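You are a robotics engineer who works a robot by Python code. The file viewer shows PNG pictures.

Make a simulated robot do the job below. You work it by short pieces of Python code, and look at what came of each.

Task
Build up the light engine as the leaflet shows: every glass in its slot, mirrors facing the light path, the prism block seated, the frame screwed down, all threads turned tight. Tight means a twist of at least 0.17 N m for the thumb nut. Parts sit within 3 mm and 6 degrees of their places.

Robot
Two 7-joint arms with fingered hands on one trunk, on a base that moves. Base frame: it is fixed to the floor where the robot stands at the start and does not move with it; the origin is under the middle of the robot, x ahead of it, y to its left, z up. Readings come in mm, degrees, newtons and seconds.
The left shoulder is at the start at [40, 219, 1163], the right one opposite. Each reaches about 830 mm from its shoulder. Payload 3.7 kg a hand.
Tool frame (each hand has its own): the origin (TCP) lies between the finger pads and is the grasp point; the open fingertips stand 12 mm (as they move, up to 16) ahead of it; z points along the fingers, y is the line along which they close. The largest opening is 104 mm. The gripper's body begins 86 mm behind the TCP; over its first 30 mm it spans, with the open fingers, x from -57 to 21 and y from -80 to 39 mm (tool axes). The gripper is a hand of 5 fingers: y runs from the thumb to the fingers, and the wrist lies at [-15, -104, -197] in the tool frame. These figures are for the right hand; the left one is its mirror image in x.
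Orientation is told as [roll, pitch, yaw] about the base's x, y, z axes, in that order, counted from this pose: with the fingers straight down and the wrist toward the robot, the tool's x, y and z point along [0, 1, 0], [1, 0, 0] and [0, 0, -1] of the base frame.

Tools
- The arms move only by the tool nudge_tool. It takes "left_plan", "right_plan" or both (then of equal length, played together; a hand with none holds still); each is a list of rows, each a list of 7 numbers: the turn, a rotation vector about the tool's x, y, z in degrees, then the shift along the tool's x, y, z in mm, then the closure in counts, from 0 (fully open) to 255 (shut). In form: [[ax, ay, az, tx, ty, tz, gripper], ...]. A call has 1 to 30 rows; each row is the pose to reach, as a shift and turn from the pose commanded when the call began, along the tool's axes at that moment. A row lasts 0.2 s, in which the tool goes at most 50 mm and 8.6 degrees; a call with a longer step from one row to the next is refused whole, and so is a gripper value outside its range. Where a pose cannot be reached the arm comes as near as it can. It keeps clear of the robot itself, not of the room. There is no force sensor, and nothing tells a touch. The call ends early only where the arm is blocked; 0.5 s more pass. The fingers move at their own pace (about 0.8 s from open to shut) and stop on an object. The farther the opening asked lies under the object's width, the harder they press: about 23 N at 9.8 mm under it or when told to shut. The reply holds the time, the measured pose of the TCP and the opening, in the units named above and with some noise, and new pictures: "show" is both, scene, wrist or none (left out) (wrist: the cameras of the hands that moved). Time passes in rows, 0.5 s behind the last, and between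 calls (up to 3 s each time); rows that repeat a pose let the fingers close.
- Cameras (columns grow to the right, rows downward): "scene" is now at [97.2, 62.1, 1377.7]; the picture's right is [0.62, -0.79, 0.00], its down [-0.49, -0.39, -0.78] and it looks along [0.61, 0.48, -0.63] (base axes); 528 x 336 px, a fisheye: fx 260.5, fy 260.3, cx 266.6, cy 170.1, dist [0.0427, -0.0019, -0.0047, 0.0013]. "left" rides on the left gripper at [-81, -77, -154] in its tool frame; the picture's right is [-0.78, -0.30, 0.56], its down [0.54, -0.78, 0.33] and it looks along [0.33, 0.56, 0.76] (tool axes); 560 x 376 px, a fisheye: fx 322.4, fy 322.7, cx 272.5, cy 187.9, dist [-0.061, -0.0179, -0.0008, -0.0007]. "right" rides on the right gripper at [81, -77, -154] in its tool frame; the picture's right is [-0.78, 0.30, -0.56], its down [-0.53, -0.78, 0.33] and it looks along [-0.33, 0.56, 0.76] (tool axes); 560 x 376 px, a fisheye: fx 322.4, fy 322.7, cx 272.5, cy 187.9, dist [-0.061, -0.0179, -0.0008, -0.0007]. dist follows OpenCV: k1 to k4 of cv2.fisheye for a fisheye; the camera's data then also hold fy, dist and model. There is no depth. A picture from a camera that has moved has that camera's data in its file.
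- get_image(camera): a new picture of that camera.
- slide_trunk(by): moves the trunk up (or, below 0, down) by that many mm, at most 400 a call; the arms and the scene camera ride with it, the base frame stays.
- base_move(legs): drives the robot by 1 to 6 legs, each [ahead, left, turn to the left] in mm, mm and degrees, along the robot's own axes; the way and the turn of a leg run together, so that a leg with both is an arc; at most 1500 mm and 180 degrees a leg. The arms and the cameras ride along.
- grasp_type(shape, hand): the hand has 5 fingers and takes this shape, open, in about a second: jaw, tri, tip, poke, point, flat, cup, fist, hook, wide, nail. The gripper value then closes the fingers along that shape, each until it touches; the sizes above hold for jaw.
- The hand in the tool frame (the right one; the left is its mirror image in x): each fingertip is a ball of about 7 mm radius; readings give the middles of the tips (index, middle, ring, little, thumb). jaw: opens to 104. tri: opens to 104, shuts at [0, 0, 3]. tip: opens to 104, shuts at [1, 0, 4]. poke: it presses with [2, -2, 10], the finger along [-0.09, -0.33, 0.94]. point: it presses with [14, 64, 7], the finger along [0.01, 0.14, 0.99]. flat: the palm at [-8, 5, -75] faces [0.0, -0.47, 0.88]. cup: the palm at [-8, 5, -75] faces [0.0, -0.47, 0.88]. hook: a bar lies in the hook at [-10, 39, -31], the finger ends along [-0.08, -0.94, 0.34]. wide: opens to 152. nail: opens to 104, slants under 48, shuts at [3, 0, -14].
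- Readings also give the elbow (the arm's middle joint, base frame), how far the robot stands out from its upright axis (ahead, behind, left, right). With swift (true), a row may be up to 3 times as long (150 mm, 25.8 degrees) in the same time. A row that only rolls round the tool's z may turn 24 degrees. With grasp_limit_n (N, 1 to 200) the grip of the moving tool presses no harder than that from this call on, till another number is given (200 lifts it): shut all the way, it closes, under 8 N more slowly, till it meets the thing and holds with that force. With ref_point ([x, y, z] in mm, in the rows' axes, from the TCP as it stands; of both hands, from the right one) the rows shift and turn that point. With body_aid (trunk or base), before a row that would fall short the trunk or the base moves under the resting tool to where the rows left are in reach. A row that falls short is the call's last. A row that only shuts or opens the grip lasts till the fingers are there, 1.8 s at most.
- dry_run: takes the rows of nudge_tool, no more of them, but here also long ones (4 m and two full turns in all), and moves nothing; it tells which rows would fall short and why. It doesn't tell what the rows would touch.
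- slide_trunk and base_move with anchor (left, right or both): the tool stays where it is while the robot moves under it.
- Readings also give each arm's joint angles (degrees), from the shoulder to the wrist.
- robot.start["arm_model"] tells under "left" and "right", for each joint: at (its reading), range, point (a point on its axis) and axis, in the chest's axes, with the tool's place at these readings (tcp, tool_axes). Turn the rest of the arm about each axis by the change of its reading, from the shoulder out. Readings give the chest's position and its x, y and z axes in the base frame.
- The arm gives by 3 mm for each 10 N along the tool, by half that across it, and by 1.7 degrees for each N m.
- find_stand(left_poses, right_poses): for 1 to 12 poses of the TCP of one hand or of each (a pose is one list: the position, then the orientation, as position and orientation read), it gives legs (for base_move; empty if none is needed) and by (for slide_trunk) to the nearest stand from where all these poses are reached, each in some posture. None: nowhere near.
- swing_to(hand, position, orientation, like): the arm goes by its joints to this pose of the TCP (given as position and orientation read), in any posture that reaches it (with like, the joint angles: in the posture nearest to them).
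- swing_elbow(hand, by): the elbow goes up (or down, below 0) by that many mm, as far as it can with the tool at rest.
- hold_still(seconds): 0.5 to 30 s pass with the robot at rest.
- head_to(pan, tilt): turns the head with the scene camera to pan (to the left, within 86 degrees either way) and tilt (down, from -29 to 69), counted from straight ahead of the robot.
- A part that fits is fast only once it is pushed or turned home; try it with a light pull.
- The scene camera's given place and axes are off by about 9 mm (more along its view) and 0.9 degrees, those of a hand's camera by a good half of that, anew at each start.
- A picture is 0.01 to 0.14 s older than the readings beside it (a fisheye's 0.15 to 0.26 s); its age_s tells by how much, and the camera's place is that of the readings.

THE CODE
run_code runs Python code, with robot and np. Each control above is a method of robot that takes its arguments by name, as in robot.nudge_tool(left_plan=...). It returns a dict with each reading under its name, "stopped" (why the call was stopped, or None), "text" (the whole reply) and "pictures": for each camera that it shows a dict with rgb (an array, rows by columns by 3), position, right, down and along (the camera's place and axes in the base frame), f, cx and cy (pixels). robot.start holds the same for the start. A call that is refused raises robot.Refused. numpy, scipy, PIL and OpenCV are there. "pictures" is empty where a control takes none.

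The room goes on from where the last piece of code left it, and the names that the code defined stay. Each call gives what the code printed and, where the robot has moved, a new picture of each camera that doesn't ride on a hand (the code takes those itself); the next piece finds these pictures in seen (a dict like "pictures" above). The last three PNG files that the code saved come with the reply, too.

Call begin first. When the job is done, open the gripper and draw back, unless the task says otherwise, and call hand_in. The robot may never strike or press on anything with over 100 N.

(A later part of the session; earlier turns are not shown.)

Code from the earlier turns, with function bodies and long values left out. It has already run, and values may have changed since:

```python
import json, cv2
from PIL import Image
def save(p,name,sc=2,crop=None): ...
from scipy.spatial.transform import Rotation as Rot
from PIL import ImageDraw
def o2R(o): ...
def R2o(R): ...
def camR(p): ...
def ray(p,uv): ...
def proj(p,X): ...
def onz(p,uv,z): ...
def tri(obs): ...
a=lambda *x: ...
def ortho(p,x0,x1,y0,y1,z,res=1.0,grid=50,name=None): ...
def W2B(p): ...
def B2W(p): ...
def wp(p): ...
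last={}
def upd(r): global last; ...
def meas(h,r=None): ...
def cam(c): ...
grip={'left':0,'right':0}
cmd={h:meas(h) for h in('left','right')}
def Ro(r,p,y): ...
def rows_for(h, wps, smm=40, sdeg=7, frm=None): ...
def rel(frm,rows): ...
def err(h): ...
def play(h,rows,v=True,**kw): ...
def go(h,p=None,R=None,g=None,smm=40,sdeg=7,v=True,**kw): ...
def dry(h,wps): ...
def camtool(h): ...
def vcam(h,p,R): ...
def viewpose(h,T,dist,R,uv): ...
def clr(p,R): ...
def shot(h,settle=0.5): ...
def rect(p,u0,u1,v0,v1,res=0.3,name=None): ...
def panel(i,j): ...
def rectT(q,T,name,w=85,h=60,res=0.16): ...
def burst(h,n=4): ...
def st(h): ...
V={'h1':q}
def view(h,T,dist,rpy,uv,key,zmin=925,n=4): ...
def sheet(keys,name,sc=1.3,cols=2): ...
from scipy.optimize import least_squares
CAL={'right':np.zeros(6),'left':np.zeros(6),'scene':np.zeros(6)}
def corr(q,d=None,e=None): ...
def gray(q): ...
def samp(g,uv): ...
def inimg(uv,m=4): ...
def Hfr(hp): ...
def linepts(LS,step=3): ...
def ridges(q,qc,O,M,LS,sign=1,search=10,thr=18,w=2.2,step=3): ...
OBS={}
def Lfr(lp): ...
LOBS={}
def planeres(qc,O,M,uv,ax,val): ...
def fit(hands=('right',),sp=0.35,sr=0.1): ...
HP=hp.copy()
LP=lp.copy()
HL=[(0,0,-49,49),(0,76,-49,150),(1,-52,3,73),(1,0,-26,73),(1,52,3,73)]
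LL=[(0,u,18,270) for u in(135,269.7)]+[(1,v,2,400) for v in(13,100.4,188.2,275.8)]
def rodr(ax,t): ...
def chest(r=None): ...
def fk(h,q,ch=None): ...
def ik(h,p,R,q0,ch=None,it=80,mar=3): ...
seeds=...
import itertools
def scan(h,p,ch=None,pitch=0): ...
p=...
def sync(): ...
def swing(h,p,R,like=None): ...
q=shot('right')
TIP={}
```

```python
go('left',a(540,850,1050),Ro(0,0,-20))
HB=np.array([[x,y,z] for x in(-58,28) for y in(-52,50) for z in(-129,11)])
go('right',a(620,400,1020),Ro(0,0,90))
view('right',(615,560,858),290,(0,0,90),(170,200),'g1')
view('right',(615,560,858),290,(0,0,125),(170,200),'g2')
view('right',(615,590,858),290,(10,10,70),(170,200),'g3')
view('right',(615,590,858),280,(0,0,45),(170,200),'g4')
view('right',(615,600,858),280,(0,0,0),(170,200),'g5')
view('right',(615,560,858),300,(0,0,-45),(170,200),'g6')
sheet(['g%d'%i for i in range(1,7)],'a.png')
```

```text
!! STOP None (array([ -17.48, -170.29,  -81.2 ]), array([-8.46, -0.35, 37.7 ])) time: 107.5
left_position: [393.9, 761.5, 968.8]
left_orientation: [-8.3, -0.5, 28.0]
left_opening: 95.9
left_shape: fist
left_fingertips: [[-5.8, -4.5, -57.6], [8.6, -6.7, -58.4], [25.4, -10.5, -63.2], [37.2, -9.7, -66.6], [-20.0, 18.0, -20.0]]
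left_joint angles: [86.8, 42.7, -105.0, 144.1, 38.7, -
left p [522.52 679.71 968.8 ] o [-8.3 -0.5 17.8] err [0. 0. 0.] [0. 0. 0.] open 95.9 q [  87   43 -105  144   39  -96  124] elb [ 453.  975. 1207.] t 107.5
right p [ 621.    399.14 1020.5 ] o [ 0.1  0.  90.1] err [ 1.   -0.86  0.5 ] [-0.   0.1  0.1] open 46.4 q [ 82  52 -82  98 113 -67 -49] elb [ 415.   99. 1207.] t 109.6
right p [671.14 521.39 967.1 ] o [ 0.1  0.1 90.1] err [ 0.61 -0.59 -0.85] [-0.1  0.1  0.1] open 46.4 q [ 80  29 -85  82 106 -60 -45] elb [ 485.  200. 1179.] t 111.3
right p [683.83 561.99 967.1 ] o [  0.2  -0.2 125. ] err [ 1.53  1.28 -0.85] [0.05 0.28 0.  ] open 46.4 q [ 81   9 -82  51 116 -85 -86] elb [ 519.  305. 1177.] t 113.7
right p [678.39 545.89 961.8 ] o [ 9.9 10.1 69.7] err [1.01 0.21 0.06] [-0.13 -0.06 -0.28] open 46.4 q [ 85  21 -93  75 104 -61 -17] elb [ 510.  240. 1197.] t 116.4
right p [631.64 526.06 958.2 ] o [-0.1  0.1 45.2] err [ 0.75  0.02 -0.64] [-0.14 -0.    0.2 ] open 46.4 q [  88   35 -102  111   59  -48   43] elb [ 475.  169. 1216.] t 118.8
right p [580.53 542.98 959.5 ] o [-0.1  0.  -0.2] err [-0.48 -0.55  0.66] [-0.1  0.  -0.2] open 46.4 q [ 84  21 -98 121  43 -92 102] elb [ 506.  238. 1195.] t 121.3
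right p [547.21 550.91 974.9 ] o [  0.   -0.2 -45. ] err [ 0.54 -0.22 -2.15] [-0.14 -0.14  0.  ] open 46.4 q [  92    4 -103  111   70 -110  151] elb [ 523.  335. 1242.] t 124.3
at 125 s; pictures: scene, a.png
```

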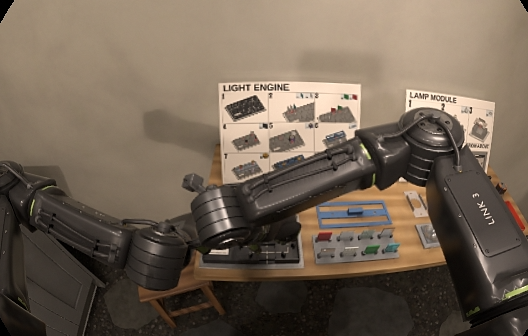

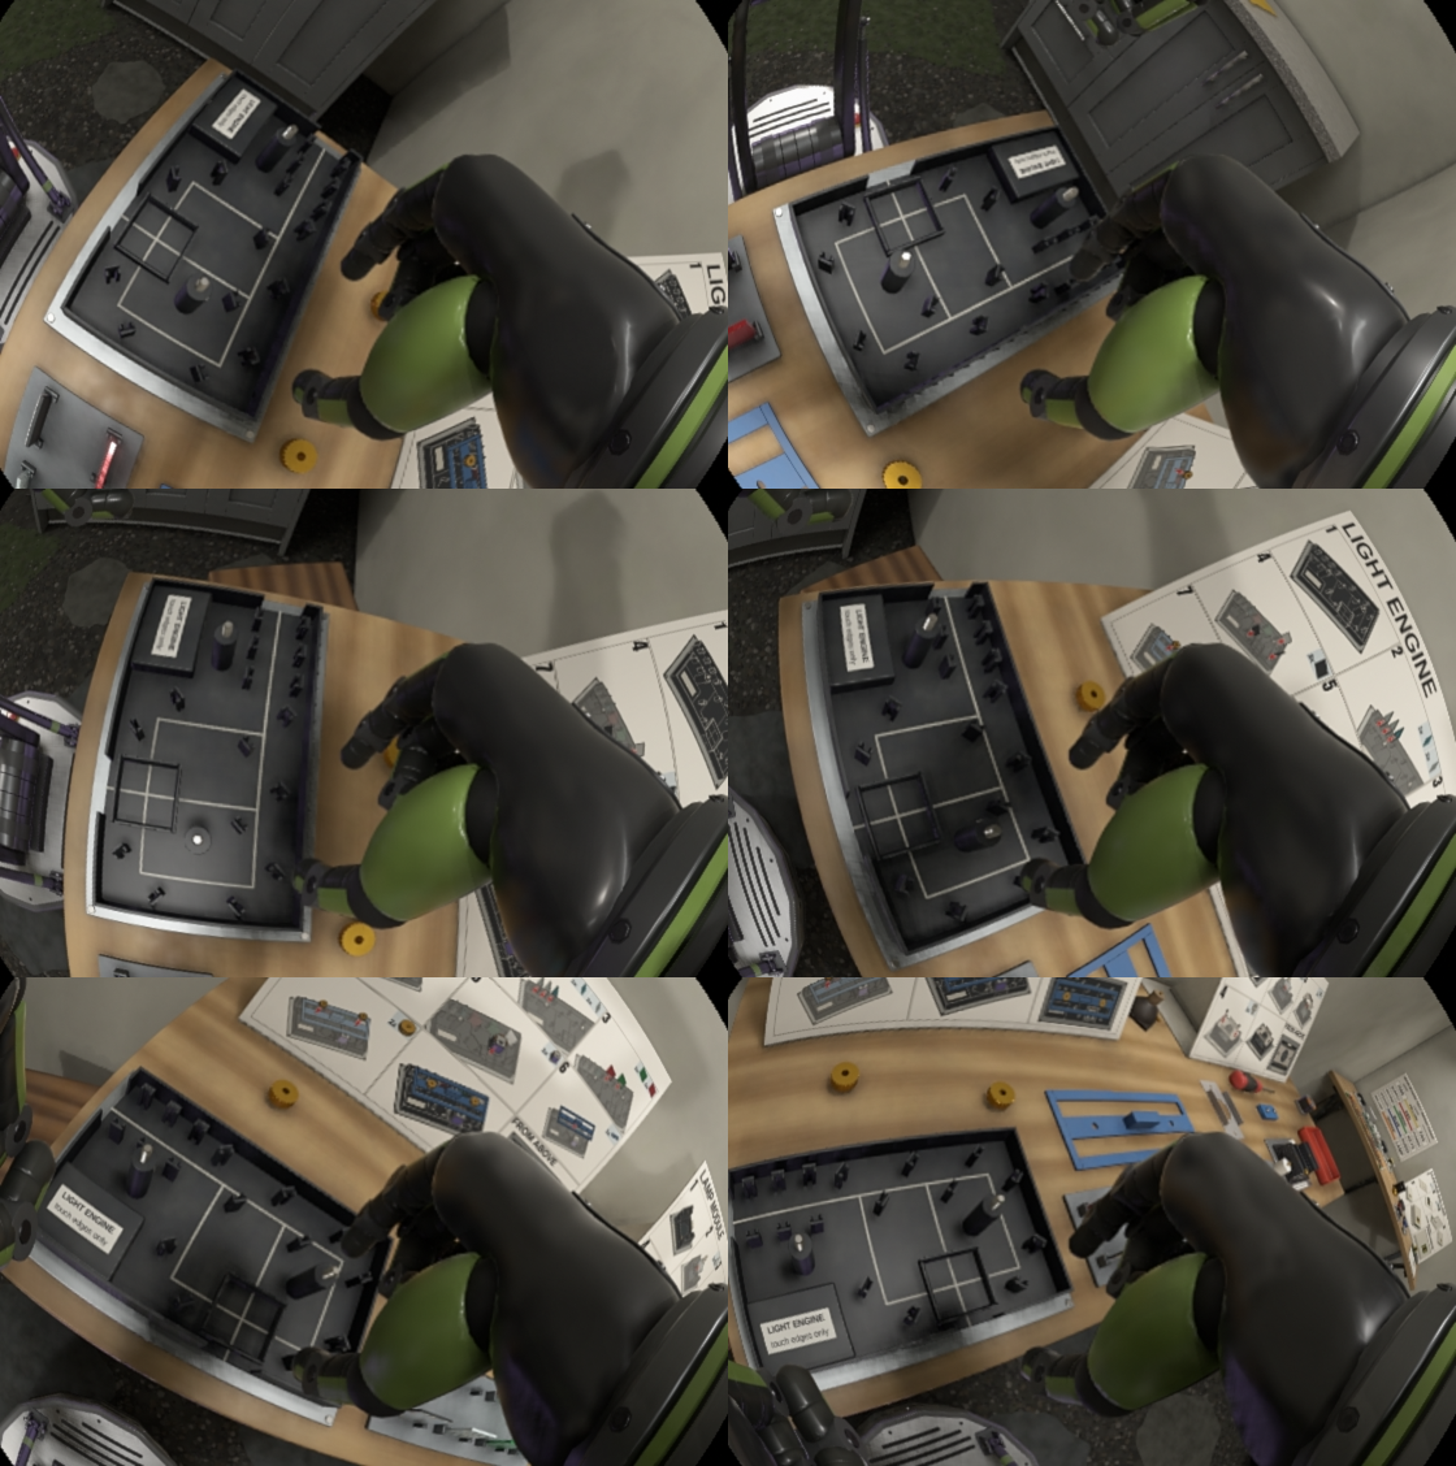

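```python
class Short(Exception): pass
def play(h,rows,v=True,soft=False,**kw):
    for i in range(0,len(rows),30):
        ch=rows[i:i+30]
        r=upd(robot.nudge_tool(**{h+'_plan':rel(cmd[h],ch)},**kw))
        cmd[h]=(ch[-1][0].copy(),ch[-1][1].copy()); grip[h]=ch[-1][2]
        e=err(h)
        if r['stopped'] or np.linalg.norm(e[0])>10 or np.linalg.norm(e[1])>5:
            print('!! STOP',r['stopped'],e, r['text'][-400:]); cmd[h]=meas(h); st(h)
            if soft: return False
            raise Short()
    if v: st(h)
    return True
go('right',a(600,420,1020),Ro(0,0,20))
go('left',a(570,730,990),Ro(0,0,-10))
go('left',a(620,860,1030),Ro(0,0,-20))
for k in ['l%d'%i for i in range(1,7)]+['g%d'%i for i in range(1,7)]:
    qc=corr(V[k]); uv,I,sh=ridges(V[k],qc,*Hfr(HP),HL,search=14); OBS[k]=(uv,I)
    uv2,I2,sh2=ridges(V[k],qc,*Lfr(LP),LL,sign=-1,thr=10,w=2.2,step=6,search=14)
    if len(uv2)>45: LOBS[k]=(uv2,I2)
    print(k,len(uv),sh,len(uv2),sh2)
```

```text
right p [ 599.22  419.31 1020.5 ] o [ 0.3  0.1 19.9] err [-0.78 -0.69  0.5 ] [ 0.25  0.2  -0.1 ] open 46.4 q [ 108   51 -114  129   58  -58   70] elb [ 413.  101. 1293.] t 127.9
left p [569.16 729.95 990.3 ] o [-0.1  0.  -9.6] err [-0.84 -0.05  0.3 ] [-0.1   0.02  0.4 ] open 95.9 q [  97   60 -108  137   47  -68   78] elb [ 382. 1038. 1243.] t 129.9
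left p [ 620.2   860.57 1028.  ] o [ -0.4   0.  -19.6] err [ 0.2   0.57 -2.  ] [-0.38  0.14  0.4 ] open 95.9 q [ 107   78 -109  119   77  -52   26] elb [ 287. 1080. 1243.] t 131.3
l1 166 [ 7.75 -3.5   0.  ] 29 [1.75 5.5  0.  ]
l2 154 [ 7.75 -2.    0.  ] 29 [1.  5.5 0. ]
l3 165 [ 4.75 -6.5   0.  ] 81 [ 2.5 -0.5  0. ]
l4 166 [ 1.75 -8.    0.  ] 59 [ 3.25 -0.5   0.  ]
l5 170 [ 7.75 -5.    0.  ] 46 [4.  2.5 0. ]
l6 163 [8.5 1.  0. ] 4 [-2.75 -2.75  0.  ]
g1 174 [-1.25  1.    0.  ] 18 [-0.5 -0.5  0. ]
g2 157 [-2.  1.  0.] 14 [-8.75 -1.25  0.  ]
g3 175 [0.25 1.   0.  ] 31 [-8.75  1.    0.  ]
g4 173 [-2.    0.25  0.  ] 94 [-1.25 -2.    0.  ]
g5 162 [0.25 0.25 0.  ] 99 [-0.5 -0.5  0. ]
g6 167 [-0.5 -2.   0. ] 14 [  1.75 -10.25   0.  ]
at 131 s; pictures: scene
```

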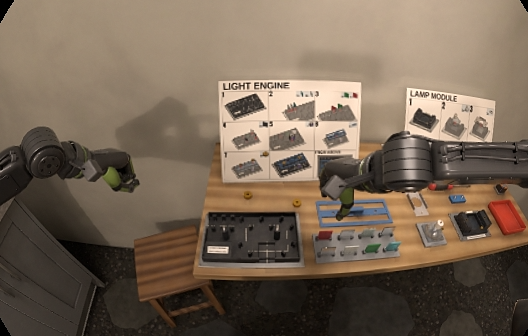

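```python
def shot(h,settle=0.5):
    if settle: upd(robot.hold_still(seconds=settle))
    q=cam(h); q['h']=h; q['last']=last
    if h!='scene': q['tool']=meas(h); q['ft']=np.array(last[h+'_fingertips'])
    return q
INT={'right':np.zeros(3),'left':np.zeros(3),'scene':np.zeros(3)}
def corr(q,d=None,e=None,it=None):
    h=q.get('h','scene'); d=CAL[h] if d is None else d; it=INT[h] if it is None else it
    if e is None: e=q.get('e')
    if e is not None: d=d+e
    M=camR(q); U,_,Vt=np.linalg.svd(M); M=U@Vt
    o=dict(q); o['position']=q['position']+M@d[:3]; M=M@Rot.from_rotvec(d[3:],degrees=True).as_matrix()
    o['right'],o['down'],o['along']=M.T
    o['f']=q['f']*(1+it[0]/100); o['fy']=q['fy']*(1+it[0]/100); o['cx']=q['cx']+it[1]; o['cy']=q['cy']+it[2]
    return o
def shiftcam(q,s):
    Rz=Rot.from_euler('z',s[2],degrees=True).as_matrix(); o=dict(q); c=a(600,550,0)
    o['position']=Rz@(q['position']-c)+c+a(s[0],s[1],0)
    for k in('right','down','along'): o[k]=Rz@q[k]
    return o
from scipy.sparse import lil_matrix
def fit(keys,hands=('right','left'),sp=0.4,sr=0.1,si=(1,2,2),old=lambda k:k[0] in 'hpr'):
    hax=np.array([l[0] for l in HL]); lax=np.array([l[0] for l in LL])
    def unpack(x):
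        i=0; cal={}; it={}
        for h in hands: cal[h]=x[i:i+6]; it[h]=x[i+6:i+9]; i+=9
        hp=x[i:i+4]; i+=4; hv=np.array([0,x[i],x[i+1],0,x[i+2]]); i+=3
        lp=x[i:i+6]; i+=6; lv=np.array([135,x[i],13,*x[i+1:i+4]]); i+=4
        ss=x[i:i+3]; i+=3
        return cal,it,hp,hv,lp,lv,ss,x[i:].reshape(-1,6)
    def res(x):
        cal,it,hp,hv,lp,lv,ss,E=unpack(x); out=[]
        for j,k in enumerate(keys):
            h=V[k]['h']; qc=corr(V[k],cal[h],E[j],it[h])
            if old(k): qc=shiftcam(qc,ss)
            if k in OBS: uv,I=OBS[k]; out.append(planeres(qc,*Hfr(hp),uv,hax[I],hv[I])/0.3)
            if k in LOBS: uv,I=LOBS[k]; out.append(planeres(qc,*Lfr(lp),uv,lax[I],lv[I])/0.4)
        out=np.concatenate(out); out=np.sign(out)*np.sqrt(np.log1p(out**2))
        return np.concatenate([out,(E/a(sp,sp,sp,sr,sr,sr)).ravel(),*[it[h]/a(*si) for h in hands],ss/a(5,5,1)])
    x0=np.concatenate([*[np.r_[CAL[h],INT[h]] for h in hands],HP,[76,-52,52],LP,[269.7,100.4,188.2,275.8],np.zeros(3+6*len(keys))])
    ng=len(x0)-6*len(keys)
    own=np.concatenate([np.full((len(OBS[k][0]) if k in OBS else 0)+(len(LOBS[k][0]) if k in LOBS else 0),j) for j,k in enumerate(keys)]+[np.repeat(np.arange(len(keys)),6),np.full(3*len(hands)+3,-1)])
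    def jac(x):
        r0=res(x); J=np.zeros((len(r0),len(x))); d=1e-4
        for i in range(ng):
            y=x.copy(); y[i]+=d; J[:,i]=(res(y)-r0)/d
        for c in range(6):
            y=x.copy(); y[ng+c::6]+=d; dr=(res(y)-r0)/d; m=own>=0
            J[np.where(m)[0],ng+6*own[m]+c]=dr[m]
        return J
    s=least_squares(res,x0,jac,x_scale='jac',max_nfev=40)
    sd=np.sqrt(np.diag(np.linalg.inv(s.jac.T@s.jac)))
    return unpack(s.x),unpack(sd),s
keys=sorted(set(OBS)|set(LOBS))
for si in[(0.01,0.01,0.01),(1,2,2)]:
    (cal,it,hp,hv,lp,lv,ss,E),sd,s_=fit(keys,si=si)
    print(cal,it,'\n',sd[0],sd[1]); print(hp,sd[2],hv,lp,lv,ss,s_.cost)
for k,e in zip(keys,E): print(k,e)
```

```text
{'right': array([ 7.51,  1.59,  9.13, -0.16, -0.07,  0.09]), 'left': array([ 1.51,  4.71, -5.56, -0.39, -0.12,  0.43])} {'right': array([0., 0., 0.]), 'left': array([-0.,  0.,  0.])} 
 {'right': array([0.33, 0.3 , 0.44, 0.05, 0.04, 0.05]), 'left': array([0.41, 0.38, 0.47, 0.07, 0.06, 0.07])} {'right': array([0.01, 0.01, 0.01]), 'left': array([0.01, 0.01, 0.01])}
[579.24 554.38 857.81   0.52] [0.22 0.21 0.65 0.06] [  0.    76.19 -52.14   0.    52.11] [ 3.82 -9.59  2.88  0.09 -0.26 -0.12] [135.   269.69  13.   100.29 188.25 275.79] [0.5  0.08 0.01] 327.1530737273638
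{'right': array([ 7.44,  1.6 ,  9.07, -0.16, -0.01,  0.1 ]), 'left': array([ 1.38,  4.51, -4.42, -0.5 , -0.01,  0.46])} {'right': array([0.  , 0.22, 0.13]), 'left': array([-0.34,  0.55,  0.35])} 
 {'right': array([0.34, 0.31, 0.47, 0.06, 0.06, 0.05]), 'left': array([0.42, 0.45, 0.74, 0.1 , 0.14, 0.07])} {'right': array([0.06, 0.27, 0.23]), 'left': array([0.16, 0.62, 0.59])}
[579.22 554.49 857.85   0.51] [0.22 0.22 0.65 0.07] [  0.    76.18 -52.14   0.    52.11] [ 3.79 -9.53  3.03  0.13 -0.26 -0.13] [135.   269.68  13.   100.28 188.23 275.75] [0.39 0.09 0.  ] 321.7104252778509
g1 [ 0.11  0.42 -0.06 -0.08  0.06 -0.08]
g2 [-0.14  0.47 -0.23 -0.12 -0.02 -0.07]
g3 [-0.48  0.36  0.32 -0.11 -0.06  0.07]
g4 [ 1.14 -0.07 -0.25  0.07  0.13  0.05]
g5 [-0.06  0.05  0.44  0.01  0.09  0.01]
g6 [-0.71 -0.47 -0.29  0.13 -0.16  0.02]
h1 [ 0.71 -0.49  0.85  0.04  0.01 -0.05]
h2 [-0.17  0.44  0.23 -0.07  0.07 -0.04]
h3 [ 0.28 -0.21 -0.96  0.11  0.07  0.01]
h4 [-0.09  0.07  0.23  0.02 -0.08  0.02]
h6 [-0.43  0.29 -0.32 -0.07  0.07  0.12]
h7 [-0.32 -0.1   0.18 -0.01 -0.03 -0.02]
l1 [-0.53  0.35  0.63 -0.1  -0.22 -0.01]
l2 [-0.2  -0.07  0.18 -0.   -0.05 -0.06]
l3 [-0.16 -0.58  0.15  0.05  0.1   0.03]
l4 [ 1.31 -0.49 -0.04  0.14  0.19  0.05]
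l5 [ 0.21  0.4  -0.16 -0.12  0.05 -0.04]
l6 [-0.64  0.39 -0.76  0.03 -0.07  0.03]
p00 [ 0.3  -0.54  0.72  0.01  0.03  0.05]
p01 [-0.15 -0.06 -0.37 -0.06 -0.02  0.1 ]
p02 [-0.01  0.18 -0.96 -0.02 -0.11 -0.02]
p10 [-0.14  0.2   0.26  0.   -0.12 -0.05]
p11 [ 1.05 -0.08  0.11  0.    0.08  0.08]
p12 [ 0.3  -0.57  0.26  0.15  0.06  0.05]
p20 [-0.16 -0.19 -0.06  0.01 -0.   -0.05]
p21 [-0.78  0.54 -0.28 -0.08 -0.08 -0.14]
p22 [-0.25 -0.25  0.18  0.07 -0.01 -0.08]
at 131 s; pictures: none, as the robot has not moved
```

```python
(cal,it,hp,hv,lp,lv,ss,E),sd,s_=fit(keys,si=(0.01,0.01,0.01))
for h in cal: CAL[h]=cal[h].copy()
HP=hp.copy(); LP=lp.copy()
for k,e in zip(keys,E): V[k]['e']=e
HL=[(0,0,-49,49),(0,76.1,-49,150),(1,-52.1,3,73),(1,0,-26,73),(1,52.1,3,73)]
OH,MH=Hfr(HP)
def H2W(p): return OH+np.asarray(p,float)@MH.T
def W2H(p): return (np.asarray(p,float)-OH)@MH
def refine(q,search=4,sp=0.6,sr=0.12):
    q.pop('e',None); hax=np.array([l[0] for l in HL]); hv=np.array([l[1] for l in HL])
    uv,I,sh=ridges(q,corr(q),OH,MH,HL,search=search,step=2)
    if len(uv)<25: print('few lines',len(uv)); return None
    def res(e):
        o=planeres(corr(q,e=e),OH,MH,uv,hax[I],hv[I])/0.4; o=np.sign(o)*np.sqrt(np.log1p(o**2))
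        return np.r_[o,e/a(sp,sp,sp,sr,sr,sr)]
    s=least_squares(res,np.zeros(6)); q['e']=s.x; return s.x,len(uv),np.bincount(I,minlength=5)
def enh(rgb,gam=0.6,gain=1.0): return (255*np.clip(gain*rgb/255.,0,1)**gam).astype(np.uint8)
def persp(q,T,half=30,n=400,up=(0,0,1),gam=0.6,segs=(),pts=(),gain=1.0,label=None):
    # virtual pinhole view centred on T, half-width in mm at T
    qc=corr(q); T=np.asarray(T,float); z=T-qc['position']; D=np.linalg.norm(z); z/=D
    x=np.cross(z,up); x/=np.linalg.norm(x); y=np.cross(z,x)
    t=(np.arange(n)+.5-n/2)*2*half/n; U,Vv=np.meshgrid(t,t)
    uv=proj(qc,T+U[...,None]*x+Vv[...,None]*y).astype(np.float32)
    im=Image.fromarray(enh(cv2.remap(q['rgb'],uv[...,0],uv[...,1],cv2.INTER_LANCZOS4),gam,gain)); d=ImageDraw.Draw(im)
    def P(X):
        c=np.asarray(X,float)-qc['position']; c=c*D/(c@z); return (c@x*n/2/half+n/2-.5,c@y*n/2/half+n/2-.5)
    for s in segs: d.line([P(s[0]),P(s[1])],fill=s[2] if len(s)>2 else (0,255,0))
    for p_ in pts:
        u,v=P(p_); d.ellipse([u-2,v-2,u+2,v+2],outline=(255,0,255))
    if label: d.text((3,3),label,fill=(255,255,0))
    return np.array(im)
def hortho(q,x0,x1,y0,y1,z,res=0.15,gam=0.6,grid=10,O=None,M=None,gain=1.0):
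    O=OH if O is None else O; M=MH if M is None else M
    qc=corr(q); o=dict(qc); o['position']=(qc['position']-O)@M
    for k in('right','down','along'): o[k]=qc[k]@M
    o['rgb']=enh(q['rgb'],gam,gain)
    return np.array(ortho(o,x0,x1,y0,y1,z,res,grid))
ims=[persp(V[k],H2W([76,125,10]),45,480,label=k) for k in['g1','g2','g3','g4','g5','g6','l4','h7','l6']]
sheet(ims,'a.png',1,3)
```

```text
at 131 s; pictures: a.png
```

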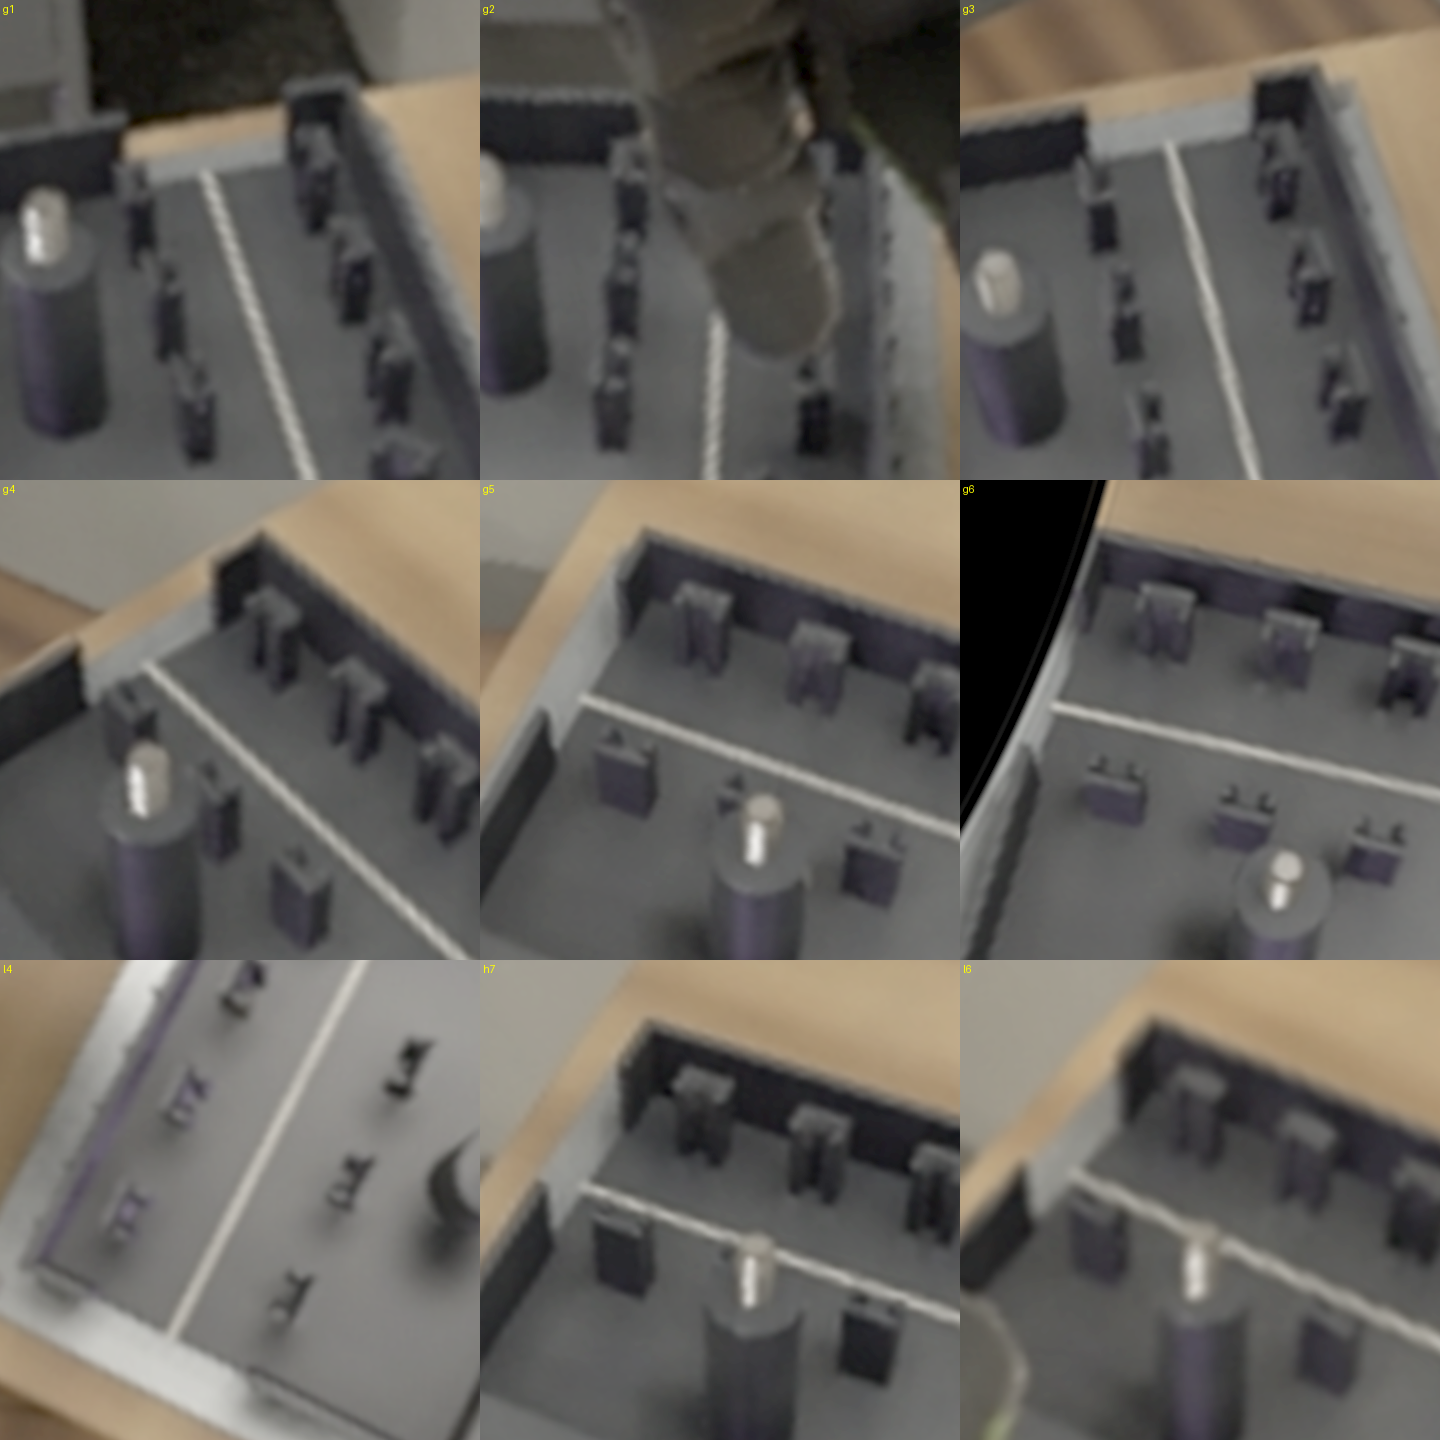

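```python
HB=np.array([[x,y,z] for x in(-58,28) for y in(-52,41) for z in(-129,-12)])
def viewr(h,T,dist,rpy,uv,key,zmin=925,n=4):
    q=view(h,T,dist,rpy,uv,key,zmin,n)
    if q is not None: print(key,refine(q))
    return q
for rr in [(-15,25,0),(-15,20,-30),(-20,20,-45)]: print(rr,ray(vcam('left',p,Ro(*rr)),a(385,170)))
viewr('left',H2W([76,125,10]),235,(-12,22,-10),(385,170),'c1',zmin=915)
viewr('left',H2W([76,125,10]),235,(-20,10,-45),(385,170),'c2',zmin=915)
viewr('left',H2W([76,30,10]),245,(-12,22,-10),(385,170),'c3',zmin=925)
viewr('left',H2W([76,125,10]),235,(0,0,-10),(385,170),'c4',zmin=925)
ims=[hortho(V[k],40,110,30,170,16,0.2) for k in['c1','c2','c3','c4','g3','g5'] if k in V]
sheet(ims,'a.png',1,2)
```

```text
(-15, 25, 0) [ 0.05 -0.21 -0.98]
(-15, 20, -30) [ 0.01 -0.25 -0.97]
(-20, 20, -45) [-0.1  -0.31 -0.95]
skip c1 [652.22 768.46 913.78] (np.float64(112.49699365009576), np.float64(898.1265596621448)) every row is in reach
left fingertips at the last pose, as now bent (base frame): [[523.0, 878.0, 969.0], [520.0, 893.0, 967.0], [518.0, 909.0, 970.0], [518.0, 922.0, 971.0], [532.0, 856.0, 929.0]]
skip c2 [698.21 764.54 896.97] (np.float64(47.25023530440971), np.float64(881.4190856035166)) every row is in reach
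left fingertips at the last pose, as now bent (base frame): [[564.0, 885.0, 953.0], [570.0, 898.0, 949.0], [577.0, 914.0, 948.0], [584.0, 924.0, 948.0], [564.0, 854.0, 919.0]]
skip c3 [652.37 675.29 923.59] (np.float64(120.18475276771012), np.float64(907.9335042997831)) every row is in reach
left fingertips at the last pose, as now bent (base frame): [[540.0, 786.0, 979.0], [537.0, 801.0, 977.0], [535.0, 818.0, 980.0], [535.0, 830.0, 981.0], [549.0, 765.0, 939.0]]
left p [635.99 763.14 922.2 ] o [-0.1 -0.2 -9.8] err [1.13 1.17 0.97] [-0.13 -0.18  0.2 ] open 95.9 q [  90   58 -112  119   42  -53   72] elb [ 389. 1032. 1218.] t 133.1
c4 (array([-0.53,  0.13,  0.62, -0.01, -0.01, -0.07]), 211, array([31, 89, 19, 39, 33]))
at 134 s; pictures: scene, a.png
```

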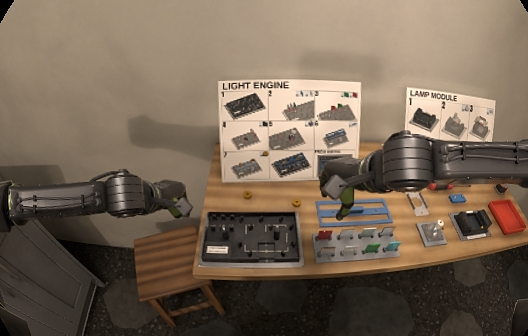

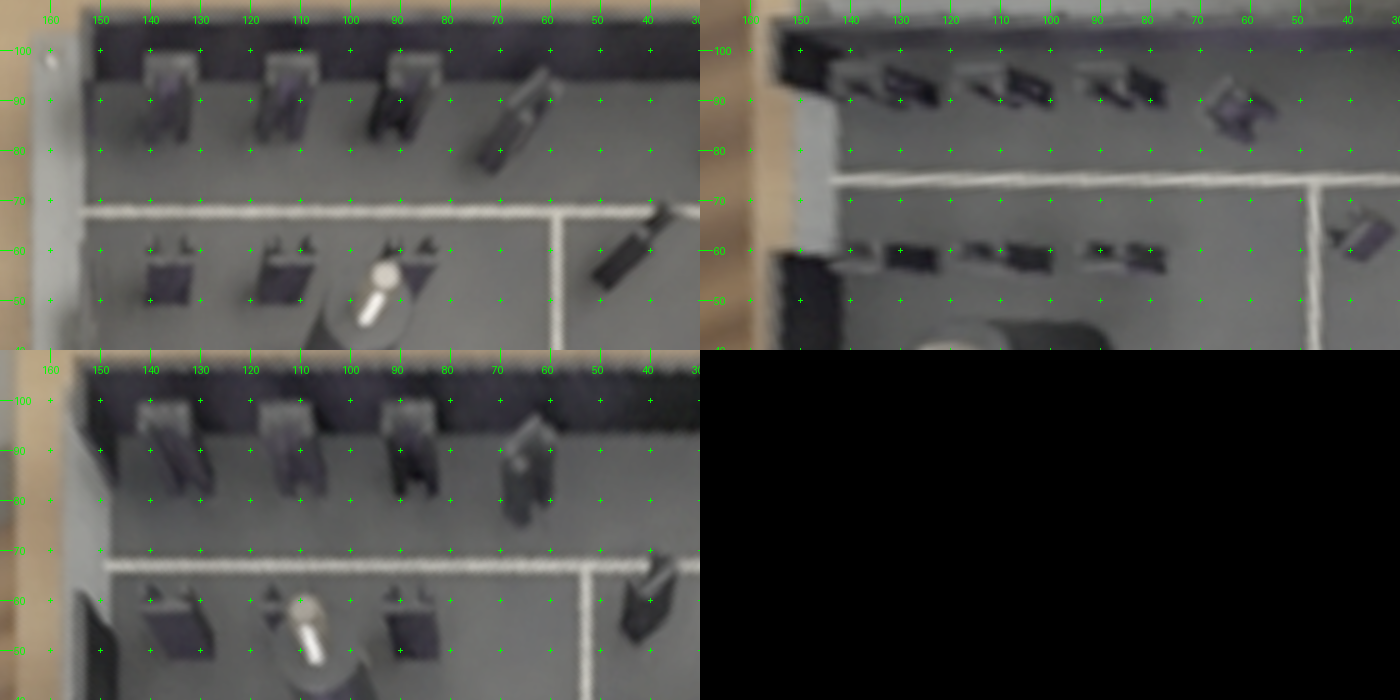

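```python
hk=['c4','g1','g3','g4','g5','g6','l1','l2','l3','l4','l5','l6','h2','h3','h4','h6','h7']
def multi(keys,x0,x1,y0,y1,z,res=0.15,grid=10,O=None,M=None,gain=2.0,gam=0.8,f=np.median):
    A=f(np.array([hortho(V[k],x0,x1,y0,y1,z,res,gam,0,O,M,gain) for k in keys]).astype(float),axis=0).astype(np.uint8)
    im=Image.fromarray(A); d=ImageDraw.Draw(im)
    for x in np.arange(np.ceil(x0/grid)*grid,x1,grid):
        r=(x1-x)/res; d.text((2,r-5),str(int(x)),fill=(0,255,0))
        for y in np.arange(np.ceil(y0/grid)*grid,y1,grid):
            c=(y1-y)/res; d.line([(c-2,r),(c+2,r)],fill=(0,255,0)); d.line([(c,r-2),(c,r+2)],fill=(0,255,0))
    for y in np.arange(np.ceil(y0/grid)*grid,y1,grid): d.text(((y1-y)/res-8,2),str(int(y)),fill=(0,255,0))
    return np.array(im)
sheet([multi(hk,48,104,25,150,z,0.18) for z in(17,19,20,21)],'a.png',1,2)
sheet([multi(hk,-35,110,-85,160,20,0.17)],'b.png',1,1)
```

```text
at 134 s; pictures: a.png, b.png
```

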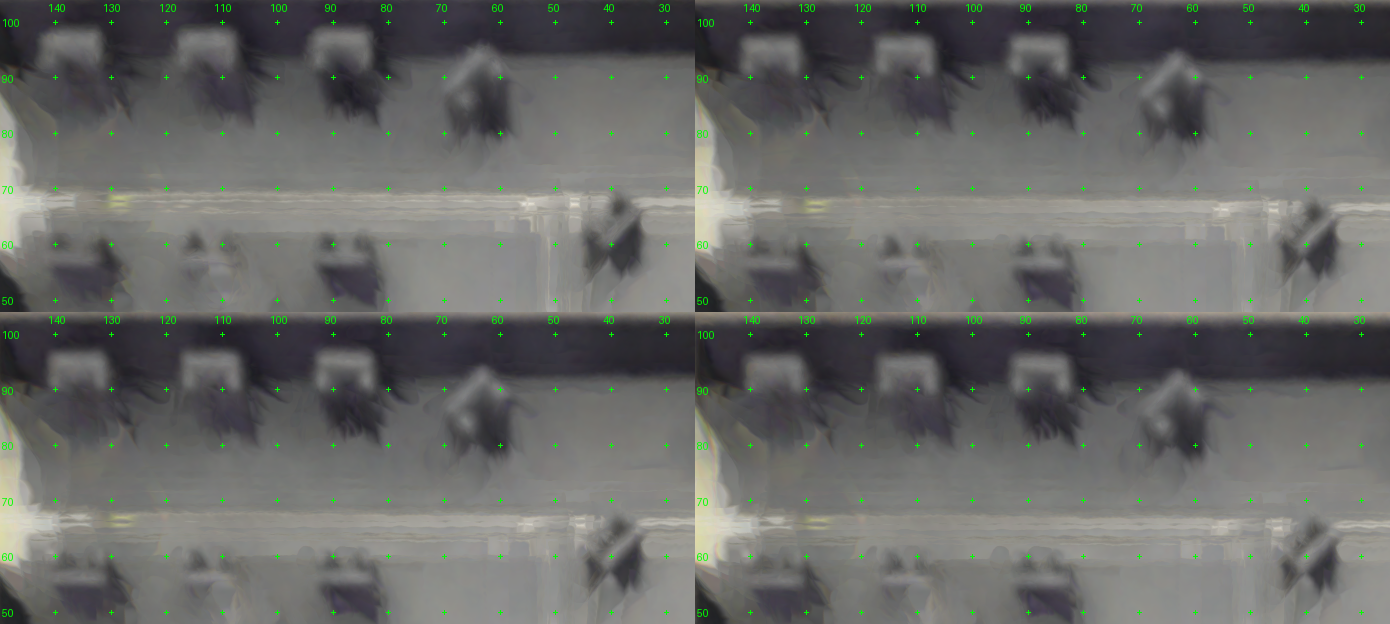

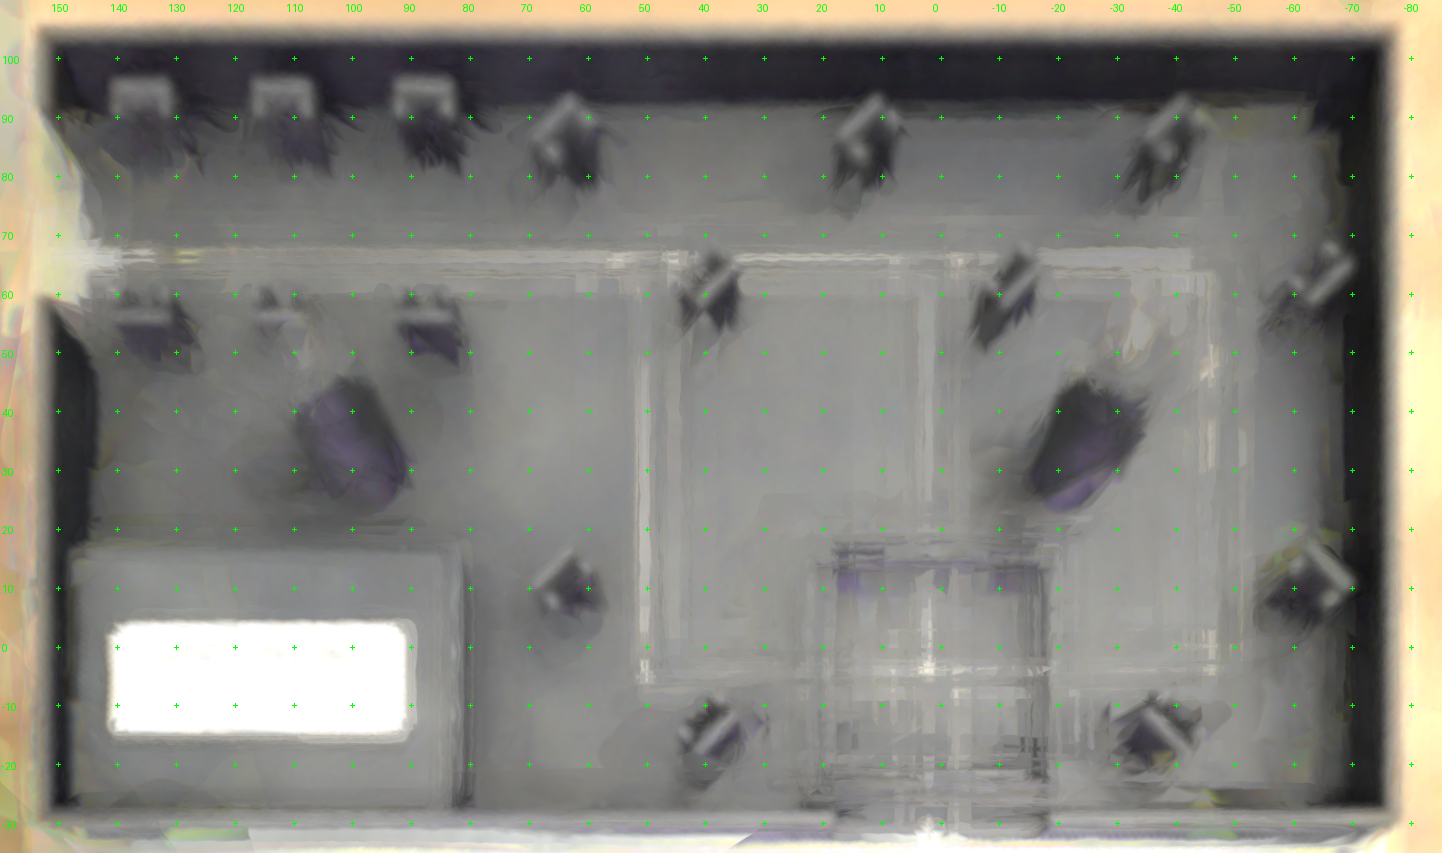

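```python
go('left',a(620,860,1030),Ro(0,0,-20))
HB=np.array([[x,y,z] for x in(-58,28) for y in(-52,50) for z in(-129,11)])
view('right',(585,330,880),240,(0,0,45),(200,220),'k1',zmin=915)
view('right',(585,380,880),240,(0,0,90),(200,220),'k2',zmin=915)
view('right',(585,280,880),240,(0,0,90),(200,220),'k3',zmin=915)
view('right',(585,330,880),240,(0,0,135),(200,220),'k4',zmin=915)
sheet(['k1','k2','k3','k4'],'a.png',1.4)
I3=np.eye(3);Z3=np.zeros(3)
rk=['k1','k2','k3','k4','r2','r3','r4','r5']
sheet([multi(rk,540,640,200,440,z,0.2,O=Z3,M=I3,gain=1,gam=1) for z in(885,890,895)],'b.png',1,1)
```

```text
left p [ 619.61  861.29 1029.3 ] o [ -0.3  -0.1 -19.8] err [-0.39  1.29 -0.7 ] [-0.32  0.01  0.2 ] open 95.9 q [ 108   78 -110  119   77  -52   25] elb [ 291. 1086. 1248.] t 135.0
right p [600.02 294.4  941.4 ] o [ 0.1 -0.2 45. ] err [ 2.33 -0.74  0.4 ] [ 0.21 -0.07  0.  ] open 46.4 q [ 103   72 -123  115   87  -32   -4] elb [ 316.   37. 1243.] t 136.2
right p [619.61 363.22 940.5 ] o [ 0.2  0.1 89.7] err [ 0.99 -1.1  -0.5 ] [-0.1  0.2 -0.3] open 46.4 q [  92   54 -109   95  124  -52  -66] elb [ 408.   90. 1225.] t 139.1
right p [620.35 265.64 940.6 ] o [ 0.2  0.1 89.7] err [ 1.72  1.32 -0.4 ] [-0.1  0.2 -0.3] open 46.4 q [  88   63 -105   87  128  -62  -80] elb [ 366.   61. 1223.] t 141.2
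right p [619.82 343.47 940.8 ] o [  0.2  -0.2 134.7] err [-0.05  0.78 -0.2 ] [ 0.    0.28 -0.3 ] open 46.4 q [  87   42 -103   76  128  -85 -108] elb [ 456.  137. 1216.] t 144.1
at 145 s; pictures: scene, a.png, b.png
```

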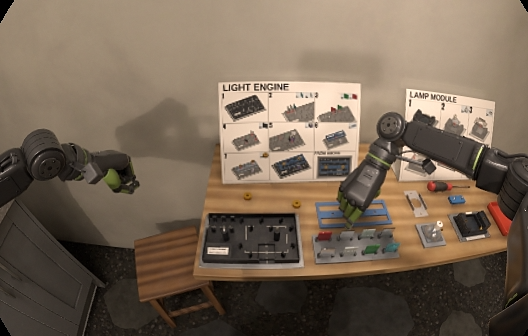

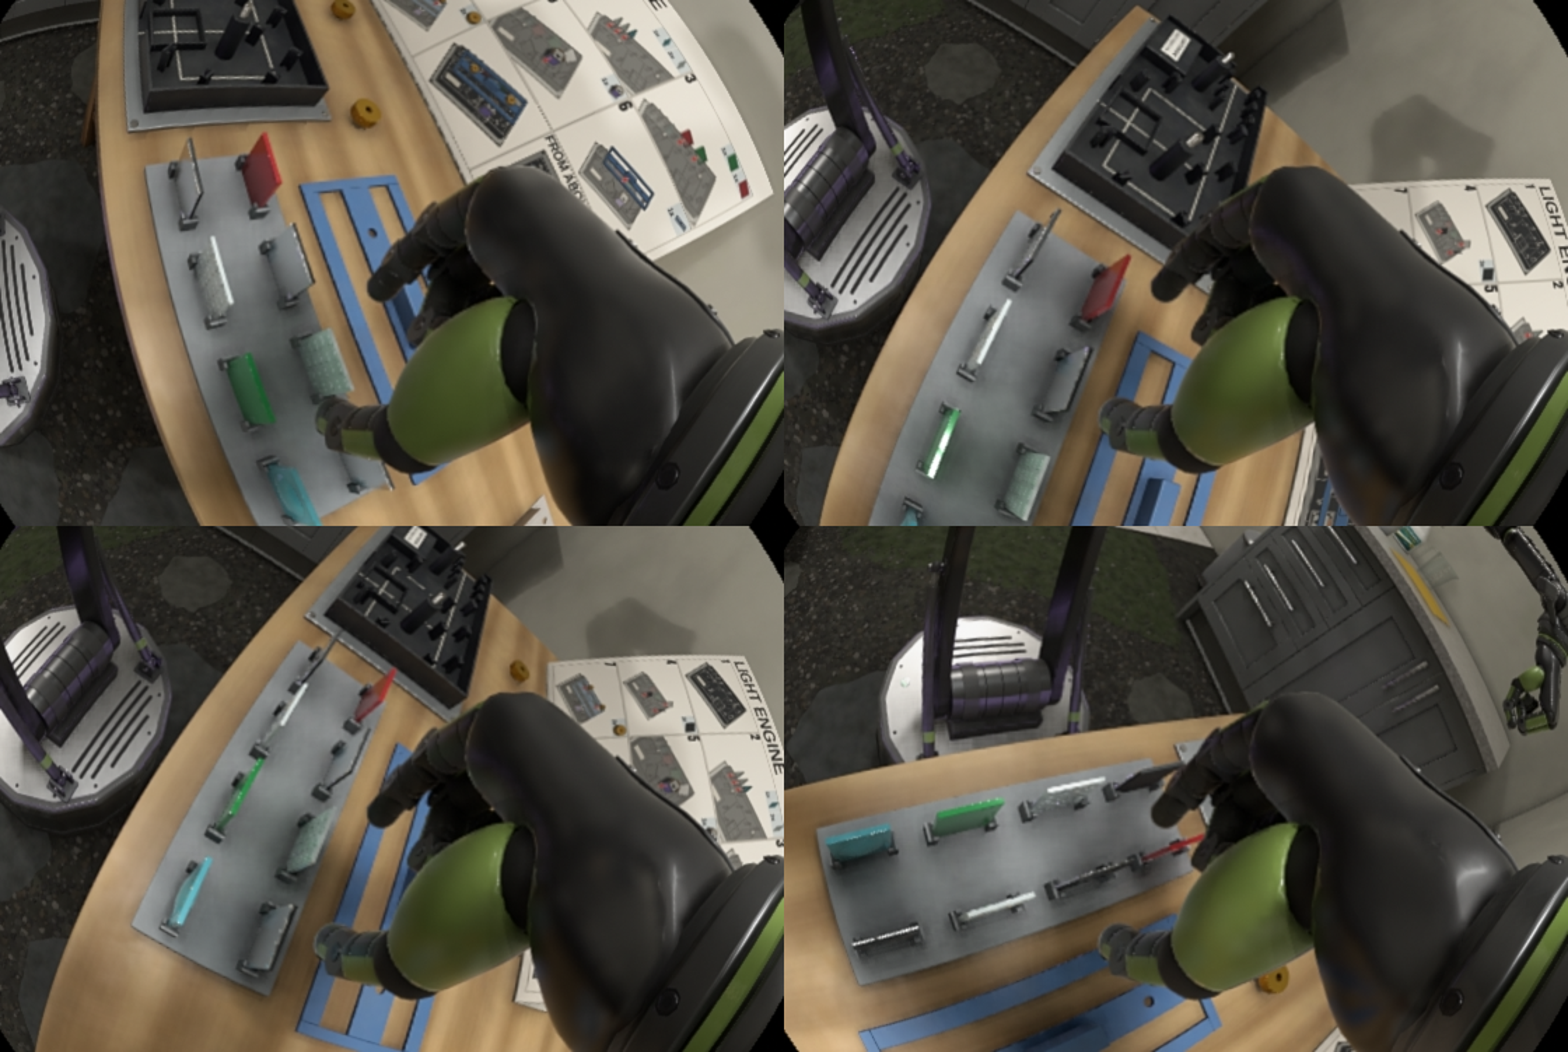

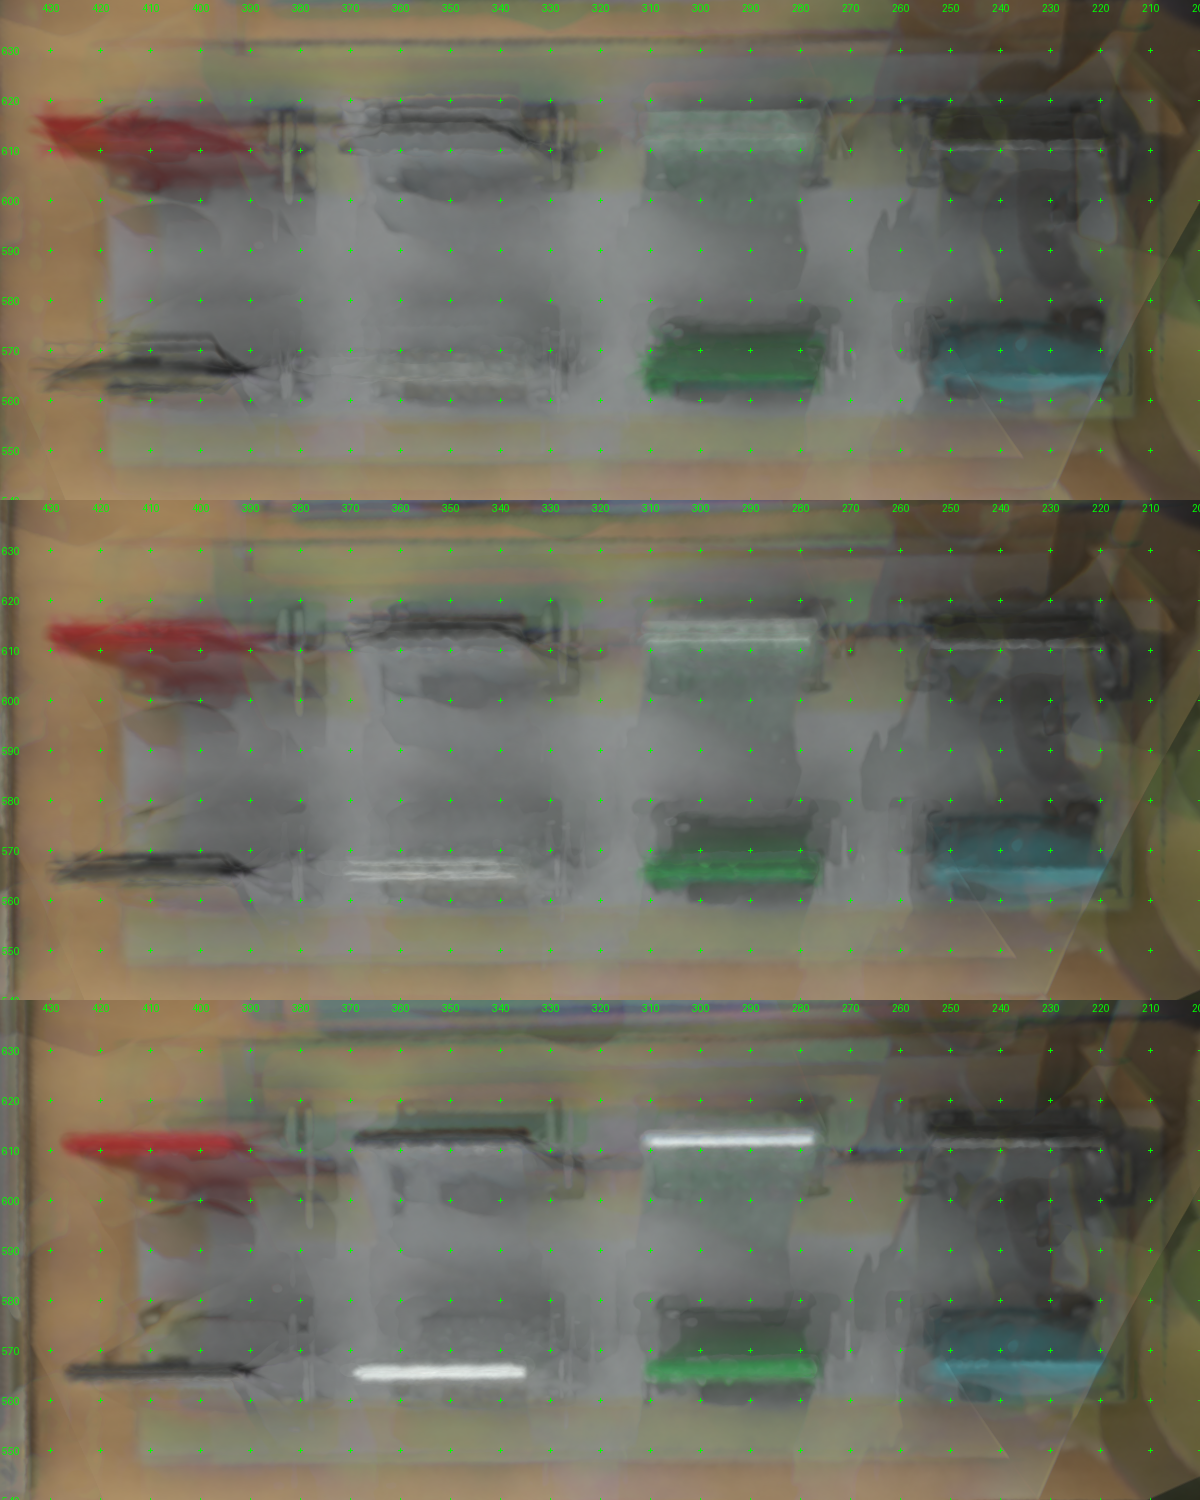

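```python
def Rz(d): return Rot.from_euler('z',d,degrees=True).as_matrix()
def boxsegs(c,M,size,col=(0,255,0)):
    h=np.array(size)/2; S_=[]
    for ax in range(3):
        o=[i for i in range(3) if i!=ax]
        for s1 in(-1,1):
            for s2 in(-1,1):
                p_=np.zeros(3); p_[o[0]]=s1*h[o[0]]; p_[o[1]]=s2*h[o[1]]; e=np.zeros(3); e[ax]=h[ax]
                S_.append((c+M@(p_-e),c+M@(p_+e),col))
    return S_
def corners(c,M,size): return [c+M@(np.array(s)*size/2) for s in itertools.product([-1,1],repeat=3)]
RK=a(566.1,294.2,895); MK=Rz(0.5)
def rack(row,col): return RK+MK@a(46.3*row,58*(2-col),0)   # top centre; col 0 = leftmost
GS=a(3,34,40)
ims=[]
for k in ['k1','k2','k3','k4','r2','r3']:
    for rc in[(0,2),(1,0)]:
        c=rack(*rc)-a(0,0,20); ims.append(persp(V[k],c,32,360,gam=0.9,pts=corners(c,MK,GS),label=k))
sheet(ims,'a.png',1,4)
sheet([multi(rk,555,622,200,440,z,0.2,O=Z3,M=I3,gain=1,gam=1) for z in(893,895,897)],'b.png',1,1)
```

```text
at 145 s; pictures: a.png, b.png
```

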